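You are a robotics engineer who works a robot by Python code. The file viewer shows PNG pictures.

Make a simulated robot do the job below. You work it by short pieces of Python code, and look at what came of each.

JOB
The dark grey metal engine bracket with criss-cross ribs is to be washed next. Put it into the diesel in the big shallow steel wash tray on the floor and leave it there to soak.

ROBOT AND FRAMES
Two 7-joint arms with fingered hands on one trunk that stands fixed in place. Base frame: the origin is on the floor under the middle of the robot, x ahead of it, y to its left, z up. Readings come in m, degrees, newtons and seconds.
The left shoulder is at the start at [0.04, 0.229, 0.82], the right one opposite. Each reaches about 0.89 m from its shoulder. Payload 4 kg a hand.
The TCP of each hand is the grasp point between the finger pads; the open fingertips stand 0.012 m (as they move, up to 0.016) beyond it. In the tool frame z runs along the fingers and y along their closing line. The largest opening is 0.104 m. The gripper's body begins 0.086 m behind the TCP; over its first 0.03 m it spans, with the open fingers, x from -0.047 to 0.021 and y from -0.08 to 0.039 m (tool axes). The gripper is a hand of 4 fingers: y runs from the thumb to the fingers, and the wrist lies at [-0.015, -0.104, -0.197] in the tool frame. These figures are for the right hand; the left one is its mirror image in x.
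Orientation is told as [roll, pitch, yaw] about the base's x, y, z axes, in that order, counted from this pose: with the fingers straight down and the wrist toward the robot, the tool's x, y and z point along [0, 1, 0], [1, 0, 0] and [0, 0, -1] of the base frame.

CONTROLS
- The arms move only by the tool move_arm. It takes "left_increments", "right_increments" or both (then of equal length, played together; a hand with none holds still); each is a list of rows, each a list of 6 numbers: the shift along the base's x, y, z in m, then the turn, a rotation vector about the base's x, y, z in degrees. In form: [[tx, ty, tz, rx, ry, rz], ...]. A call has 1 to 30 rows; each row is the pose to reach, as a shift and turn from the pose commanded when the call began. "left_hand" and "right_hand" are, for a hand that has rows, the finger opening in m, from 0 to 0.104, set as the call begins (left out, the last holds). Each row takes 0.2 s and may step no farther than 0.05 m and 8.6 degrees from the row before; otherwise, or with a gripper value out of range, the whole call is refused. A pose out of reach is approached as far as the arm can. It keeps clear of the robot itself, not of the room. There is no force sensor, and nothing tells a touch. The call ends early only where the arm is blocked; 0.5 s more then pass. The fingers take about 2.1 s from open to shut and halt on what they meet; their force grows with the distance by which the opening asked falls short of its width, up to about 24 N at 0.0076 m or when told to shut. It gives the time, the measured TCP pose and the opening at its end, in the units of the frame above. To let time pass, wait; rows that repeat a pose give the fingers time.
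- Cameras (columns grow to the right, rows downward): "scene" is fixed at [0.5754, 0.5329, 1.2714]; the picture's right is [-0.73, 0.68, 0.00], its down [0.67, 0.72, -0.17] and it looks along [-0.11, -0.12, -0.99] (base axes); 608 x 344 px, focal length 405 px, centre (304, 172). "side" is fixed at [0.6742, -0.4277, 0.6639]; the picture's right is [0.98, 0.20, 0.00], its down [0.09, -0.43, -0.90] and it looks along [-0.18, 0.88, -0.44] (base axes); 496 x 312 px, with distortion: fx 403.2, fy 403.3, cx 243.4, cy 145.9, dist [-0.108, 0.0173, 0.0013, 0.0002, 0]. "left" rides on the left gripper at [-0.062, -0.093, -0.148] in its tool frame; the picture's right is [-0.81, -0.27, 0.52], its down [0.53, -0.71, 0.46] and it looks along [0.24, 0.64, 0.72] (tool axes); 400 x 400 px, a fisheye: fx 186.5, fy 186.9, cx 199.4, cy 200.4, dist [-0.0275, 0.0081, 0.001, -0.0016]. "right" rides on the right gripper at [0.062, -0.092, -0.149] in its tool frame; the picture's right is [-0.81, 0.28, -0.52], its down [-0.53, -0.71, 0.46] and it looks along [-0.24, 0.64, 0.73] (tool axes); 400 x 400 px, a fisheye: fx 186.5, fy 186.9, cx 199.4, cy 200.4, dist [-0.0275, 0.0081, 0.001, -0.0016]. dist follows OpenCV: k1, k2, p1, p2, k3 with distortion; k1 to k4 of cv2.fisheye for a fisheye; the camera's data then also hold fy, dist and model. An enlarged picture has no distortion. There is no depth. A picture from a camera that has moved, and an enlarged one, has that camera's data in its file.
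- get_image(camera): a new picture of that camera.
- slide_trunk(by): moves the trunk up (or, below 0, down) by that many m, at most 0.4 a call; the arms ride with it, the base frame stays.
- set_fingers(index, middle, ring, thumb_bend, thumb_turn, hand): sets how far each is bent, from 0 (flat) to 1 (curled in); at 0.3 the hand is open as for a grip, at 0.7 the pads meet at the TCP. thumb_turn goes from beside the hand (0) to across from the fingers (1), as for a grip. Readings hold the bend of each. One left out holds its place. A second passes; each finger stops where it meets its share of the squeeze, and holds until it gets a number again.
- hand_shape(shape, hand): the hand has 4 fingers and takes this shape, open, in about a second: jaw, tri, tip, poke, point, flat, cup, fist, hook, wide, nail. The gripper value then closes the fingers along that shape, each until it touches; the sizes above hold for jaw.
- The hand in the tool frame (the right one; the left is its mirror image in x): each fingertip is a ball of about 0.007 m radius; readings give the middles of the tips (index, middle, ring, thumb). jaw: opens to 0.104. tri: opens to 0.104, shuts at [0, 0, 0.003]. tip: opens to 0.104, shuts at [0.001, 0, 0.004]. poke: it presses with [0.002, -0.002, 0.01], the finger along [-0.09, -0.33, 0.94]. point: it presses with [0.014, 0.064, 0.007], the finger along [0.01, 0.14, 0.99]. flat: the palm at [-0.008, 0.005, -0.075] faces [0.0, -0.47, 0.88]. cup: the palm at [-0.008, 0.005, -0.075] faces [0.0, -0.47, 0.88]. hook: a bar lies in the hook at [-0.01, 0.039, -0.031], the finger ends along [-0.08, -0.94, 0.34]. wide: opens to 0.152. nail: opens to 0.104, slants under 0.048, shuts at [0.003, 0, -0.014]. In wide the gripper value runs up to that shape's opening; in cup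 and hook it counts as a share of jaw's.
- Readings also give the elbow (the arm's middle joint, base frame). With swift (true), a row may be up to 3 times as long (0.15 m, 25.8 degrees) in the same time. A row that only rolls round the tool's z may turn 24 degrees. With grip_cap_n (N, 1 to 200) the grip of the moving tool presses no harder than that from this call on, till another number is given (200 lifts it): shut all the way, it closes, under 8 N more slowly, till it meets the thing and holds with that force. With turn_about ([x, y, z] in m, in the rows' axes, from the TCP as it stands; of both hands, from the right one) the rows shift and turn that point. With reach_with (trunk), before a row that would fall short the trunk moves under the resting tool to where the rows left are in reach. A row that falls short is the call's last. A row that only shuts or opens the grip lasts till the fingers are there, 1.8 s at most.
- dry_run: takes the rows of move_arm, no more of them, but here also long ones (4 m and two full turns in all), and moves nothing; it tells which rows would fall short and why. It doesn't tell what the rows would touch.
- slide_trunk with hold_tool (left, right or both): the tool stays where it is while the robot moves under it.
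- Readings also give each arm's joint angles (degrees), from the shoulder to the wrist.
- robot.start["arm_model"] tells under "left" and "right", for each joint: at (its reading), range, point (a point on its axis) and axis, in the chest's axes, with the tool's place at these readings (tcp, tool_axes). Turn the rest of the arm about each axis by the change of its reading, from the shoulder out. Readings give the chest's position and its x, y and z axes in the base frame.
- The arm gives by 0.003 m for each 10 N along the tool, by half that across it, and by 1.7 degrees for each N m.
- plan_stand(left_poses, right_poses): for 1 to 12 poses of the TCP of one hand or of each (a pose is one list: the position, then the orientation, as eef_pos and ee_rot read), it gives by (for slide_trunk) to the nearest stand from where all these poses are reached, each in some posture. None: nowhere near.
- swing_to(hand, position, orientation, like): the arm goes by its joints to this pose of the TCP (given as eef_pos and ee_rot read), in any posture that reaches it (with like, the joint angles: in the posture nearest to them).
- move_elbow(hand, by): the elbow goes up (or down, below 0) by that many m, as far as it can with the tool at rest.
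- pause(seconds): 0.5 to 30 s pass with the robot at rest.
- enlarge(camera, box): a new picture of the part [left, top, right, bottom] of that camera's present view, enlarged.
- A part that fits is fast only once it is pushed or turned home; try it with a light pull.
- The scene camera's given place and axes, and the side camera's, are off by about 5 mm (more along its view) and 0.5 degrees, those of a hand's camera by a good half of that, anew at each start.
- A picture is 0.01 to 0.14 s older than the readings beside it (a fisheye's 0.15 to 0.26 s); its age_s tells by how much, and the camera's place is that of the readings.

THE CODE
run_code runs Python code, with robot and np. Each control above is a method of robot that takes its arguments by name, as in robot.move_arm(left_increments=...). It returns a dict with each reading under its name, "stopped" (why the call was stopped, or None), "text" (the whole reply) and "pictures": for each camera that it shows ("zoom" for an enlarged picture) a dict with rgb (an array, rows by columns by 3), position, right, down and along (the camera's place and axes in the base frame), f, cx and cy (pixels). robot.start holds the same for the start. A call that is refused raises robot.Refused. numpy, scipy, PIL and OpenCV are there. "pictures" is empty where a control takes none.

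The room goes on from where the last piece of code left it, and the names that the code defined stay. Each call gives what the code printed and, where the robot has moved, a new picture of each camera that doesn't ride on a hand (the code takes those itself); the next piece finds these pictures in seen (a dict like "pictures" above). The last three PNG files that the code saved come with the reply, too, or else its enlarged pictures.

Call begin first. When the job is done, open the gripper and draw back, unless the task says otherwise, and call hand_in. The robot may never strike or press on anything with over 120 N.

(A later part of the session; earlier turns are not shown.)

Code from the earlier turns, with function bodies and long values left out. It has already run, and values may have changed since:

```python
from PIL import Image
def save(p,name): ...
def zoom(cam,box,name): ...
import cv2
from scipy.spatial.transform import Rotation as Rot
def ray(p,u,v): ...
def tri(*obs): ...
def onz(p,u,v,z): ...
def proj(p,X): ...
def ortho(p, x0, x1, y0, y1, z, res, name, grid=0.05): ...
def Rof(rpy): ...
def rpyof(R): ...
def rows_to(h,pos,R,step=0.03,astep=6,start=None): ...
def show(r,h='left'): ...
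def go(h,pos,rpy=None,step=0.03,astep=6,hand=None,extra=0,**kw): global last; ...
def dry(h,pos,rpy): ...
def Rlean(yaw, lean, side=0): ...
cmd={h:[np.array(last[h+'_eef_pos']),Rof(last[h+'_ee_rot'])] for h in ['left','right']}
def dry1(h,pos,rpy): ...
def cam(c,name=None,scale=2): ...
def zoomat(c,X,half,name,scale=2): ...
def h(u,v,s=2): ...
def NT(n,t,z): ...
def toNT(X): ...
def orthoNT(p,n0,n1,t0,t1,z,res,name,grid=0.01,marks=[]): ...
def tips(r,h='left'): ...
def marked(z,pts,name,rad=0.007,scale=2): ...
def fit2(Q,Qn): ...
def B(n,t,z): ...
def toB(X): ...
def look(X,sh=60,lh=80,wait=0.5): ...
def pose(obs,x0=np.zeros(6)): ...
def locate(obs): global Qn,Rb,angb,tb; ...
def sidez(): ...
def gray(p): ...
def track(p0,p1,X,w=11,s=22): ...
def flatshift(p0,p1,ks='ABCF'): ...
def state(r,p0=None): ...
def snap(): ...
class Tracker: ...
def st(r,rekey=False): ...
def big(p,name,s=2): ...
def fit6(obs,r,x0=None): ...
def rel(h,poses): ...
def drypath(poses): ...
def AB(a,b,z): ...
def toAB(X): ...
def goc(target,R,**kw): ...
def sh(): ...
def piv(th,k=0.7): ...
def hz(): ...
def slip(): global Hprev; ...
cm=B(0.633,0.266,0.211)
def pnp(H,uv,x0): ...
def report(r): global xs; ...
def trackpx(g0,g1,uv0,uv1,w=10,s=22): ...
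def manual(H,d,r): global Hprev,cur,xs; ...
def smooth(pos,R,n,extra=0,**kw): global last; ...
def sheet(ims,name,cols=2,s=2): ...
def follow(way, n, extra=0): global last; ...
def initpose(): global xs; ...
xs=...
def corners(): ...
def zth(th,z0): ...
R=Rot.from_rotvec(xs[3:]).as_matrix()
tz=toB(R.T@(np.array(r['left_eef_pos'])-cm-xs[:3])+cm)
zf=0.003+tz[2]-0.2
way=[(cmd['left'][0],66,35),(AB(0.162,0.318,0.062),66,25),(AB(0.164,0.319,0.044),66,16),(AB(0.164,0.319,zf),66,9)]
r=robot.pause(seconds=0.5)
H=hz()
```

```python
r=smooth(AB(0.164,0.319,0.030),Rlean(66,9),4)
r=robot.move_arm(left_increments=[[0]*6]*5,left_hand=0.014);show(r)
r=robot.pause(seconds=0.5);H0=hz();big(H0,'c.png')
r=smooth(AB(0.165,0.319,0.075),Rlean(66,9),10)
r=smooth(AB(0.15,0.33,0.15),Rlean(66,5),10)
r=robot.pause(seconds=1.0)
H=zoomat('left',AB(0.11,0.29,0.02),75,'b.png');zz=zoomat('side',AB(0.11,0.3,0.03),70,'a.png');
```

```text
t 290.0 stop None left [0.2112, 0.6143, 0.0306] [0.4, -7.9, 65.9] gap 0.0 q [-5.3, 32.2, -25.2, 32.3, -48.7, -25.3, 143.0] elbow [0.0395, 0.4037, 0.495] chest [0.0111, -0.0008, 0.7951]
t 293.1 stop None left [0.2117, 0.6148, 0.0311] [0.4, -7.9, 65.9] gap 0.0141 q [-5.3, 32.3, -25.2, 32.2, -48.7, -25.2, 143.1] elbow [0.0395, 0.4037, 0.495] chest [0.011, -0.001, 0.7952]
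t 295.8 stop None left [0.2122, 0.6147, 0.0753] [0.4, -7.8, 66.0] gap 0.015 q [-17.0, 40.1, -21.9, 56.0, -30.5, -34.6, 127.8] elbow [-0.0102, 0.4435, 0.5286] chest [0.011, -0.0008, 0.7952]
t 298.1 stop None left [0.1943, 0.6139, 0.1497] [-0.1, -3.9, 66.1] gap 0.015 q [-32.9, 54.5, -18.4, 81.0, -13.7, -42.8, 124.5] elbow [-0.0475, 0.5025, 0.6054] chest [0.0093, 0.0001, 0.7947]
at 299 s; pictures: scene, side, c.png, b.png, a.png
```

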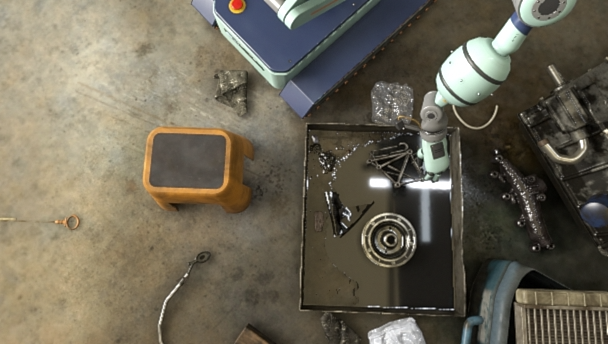

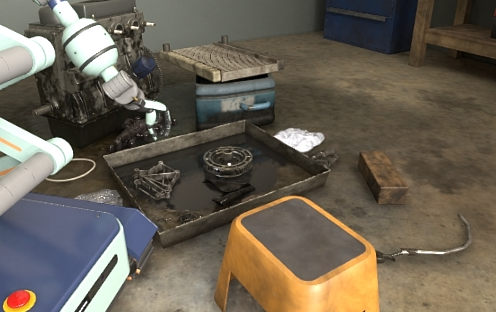

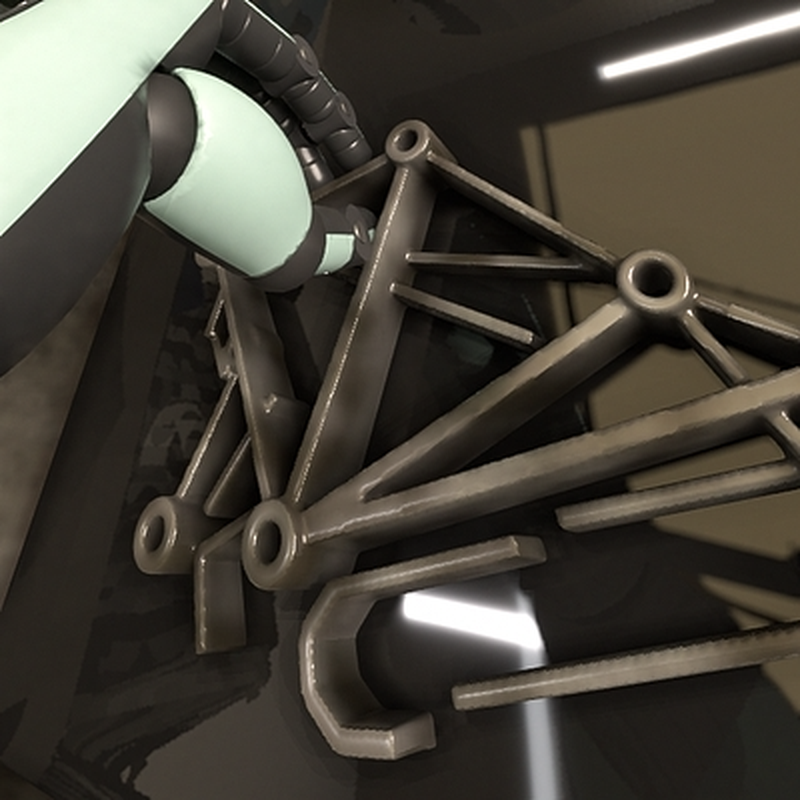

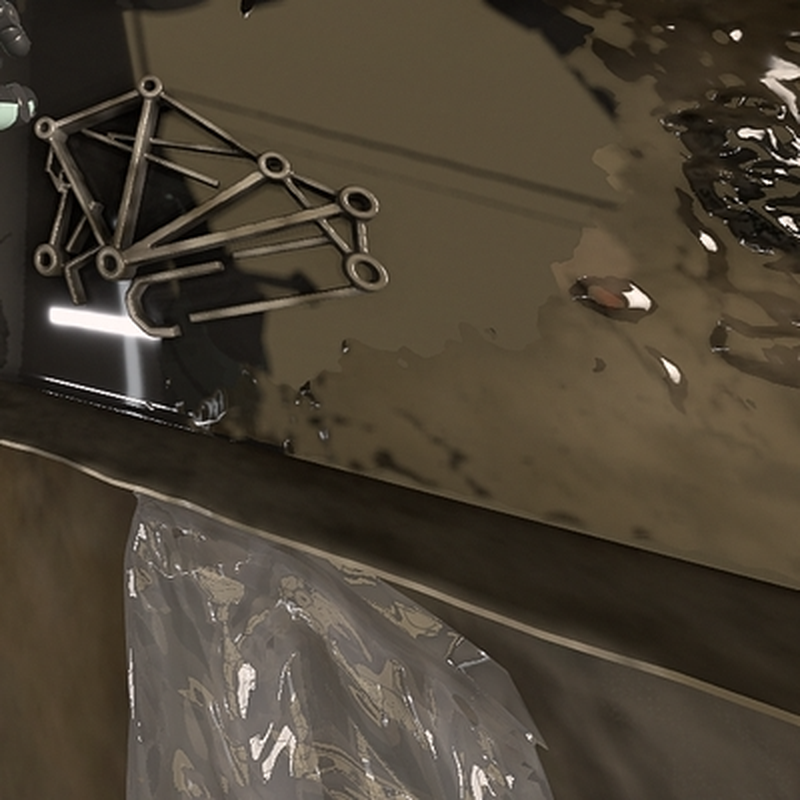

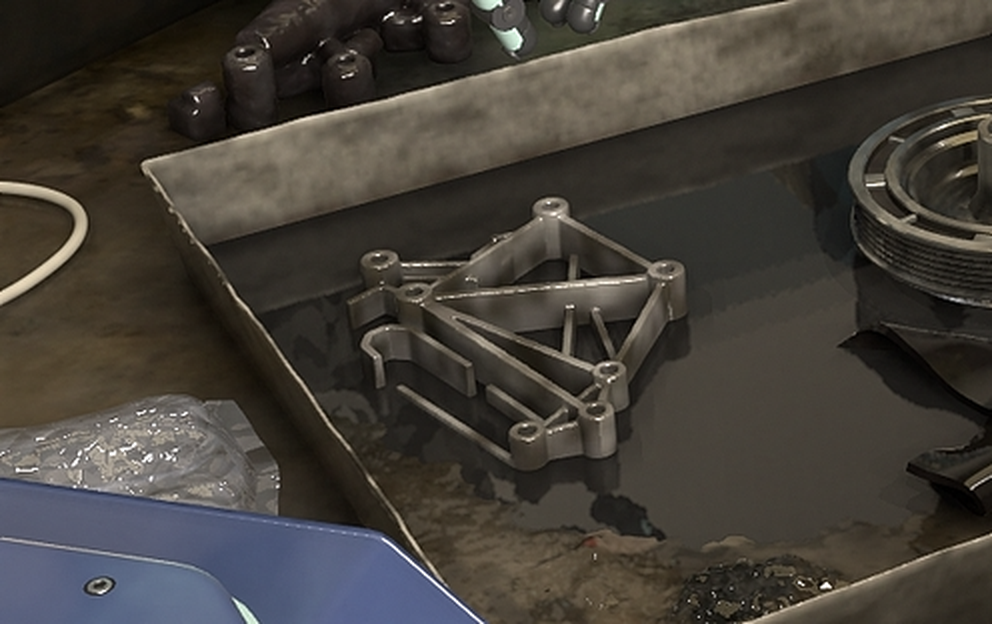

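```python
r=smooth(np.array([0.27,0.53,0.28]),Rlean(45,0),12)
r=smooth(np.array([0.38,0.40,0.36]),Rlean(15,0),12)
r=robot.hand_shape(shape='jaw',hand='left')
r=robot.move_arm(left_increments=[[0]*6]*3,left_hand=0.104);show(r)
r=robot.pause(seconds=3)
s1=cam('scene');s2=cam('side')
A=np.hstack([robot.start['pictures']['scene']['rgb'],s1['rgb']]);Image.fromarray(A).save('a.png')
d=np.abs(cv2.GaussianBlur(robot.start['pictures']['scene']['rgb'].astype(np.float32),(3,3),0)-cv2.GaussianBlur(s1['rgb'].astype(np.float32),(3,3),0)).max(2)
Image.fromarray(np.clip(d*4,0,255).astype(np.uint8)).resize((1216,688)).save('b.png')
zoom('scene',[285,110,485,330],'c.png');
```

```text
t 302.5 stop None left [0.2678, 0.5329, 0.2802] [0.5, 1.3, 45.3] gap 0.015 q [-46.0, 82.9, -14.7, 112.0, -1.8, -48.6, 123.3] elbow [0.0243, 0.5706, 0.7399] chest [0.0094, 0.0001, 0.7949]
t 305.5 stop None left [0.38, 0.401, 0.362] [0.2, 1.5, 15.2] gap 0.015 q [-16.0, 76.2, -21.8, 124.1, 17.1, -53.2, 76.4] elbow [0.0437, 0.5632, 0.6968] chest [0.0095, 0.0001, 0.7949]
t 307.2 stop None left [0.38, 0.4012, 0.3619] [0.3, 1.5, 15.2] gap 0.1038 q [-16.0, 76.3, -21.8, 124.1, 17.1, -53.2, 76.4] elbow [0.0437, 0.5632, 0.6968] chest [0.0095, 0.0001, 0.7949]
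{'position': array([0.5754, 0.5329, 1.2714]), 'right': array([-0.7322,  0.6811,  0.    ]), 'down': array([ 0.6714,  0.7218, -0.1683]), 'along': array([-0.1146, -0.1232, -0.9857]), 'f': 632.8, 'cx': 177.3, 'cy': 96.9, 'age_s': 0.104} (344, 608, 3)
at 310 s; pictures: scene, side, a.png, b.png, c.png
```

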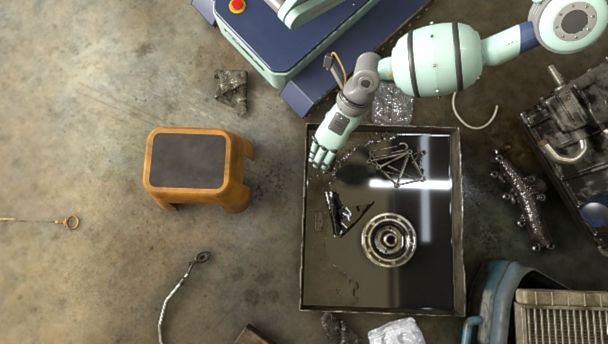

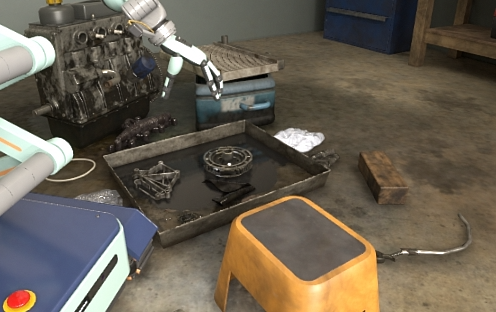

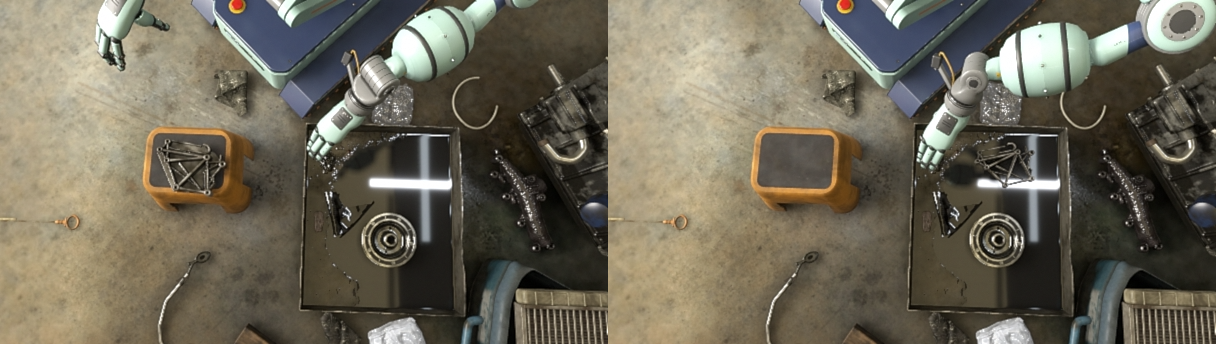

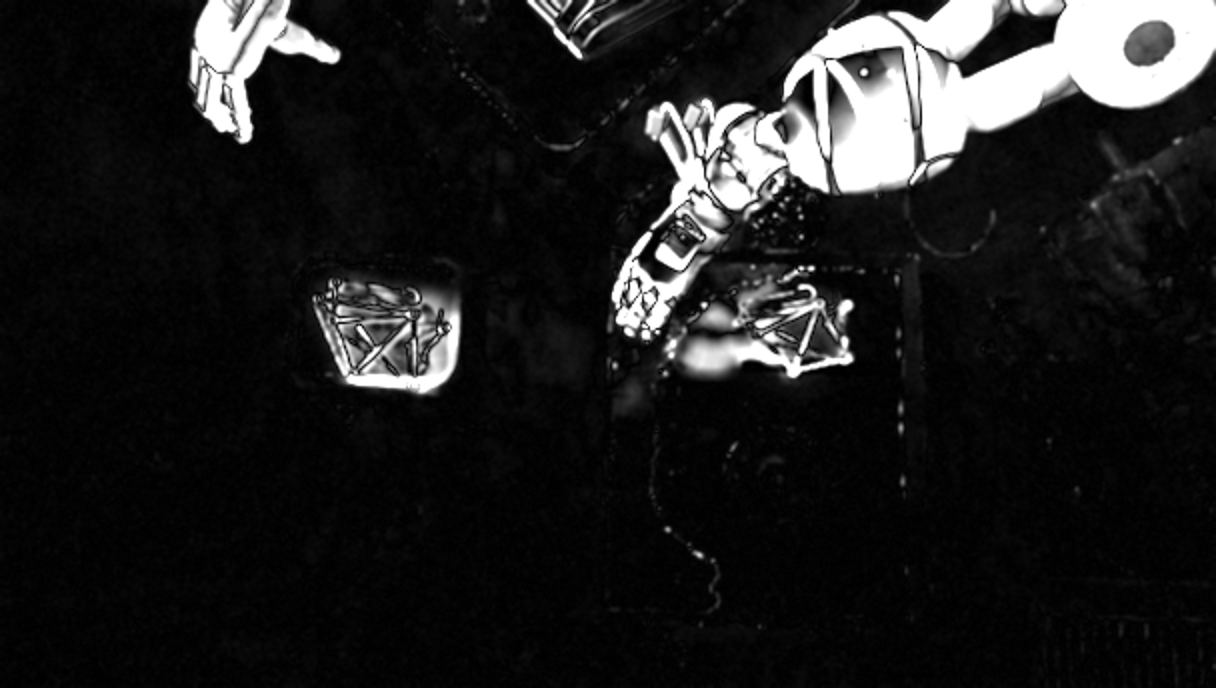

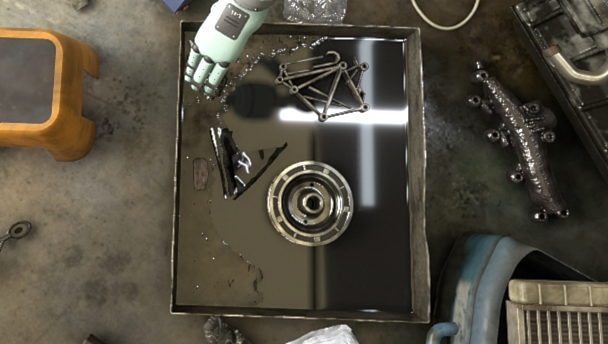

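Request:
hand_in()

```text
Handed in.
```

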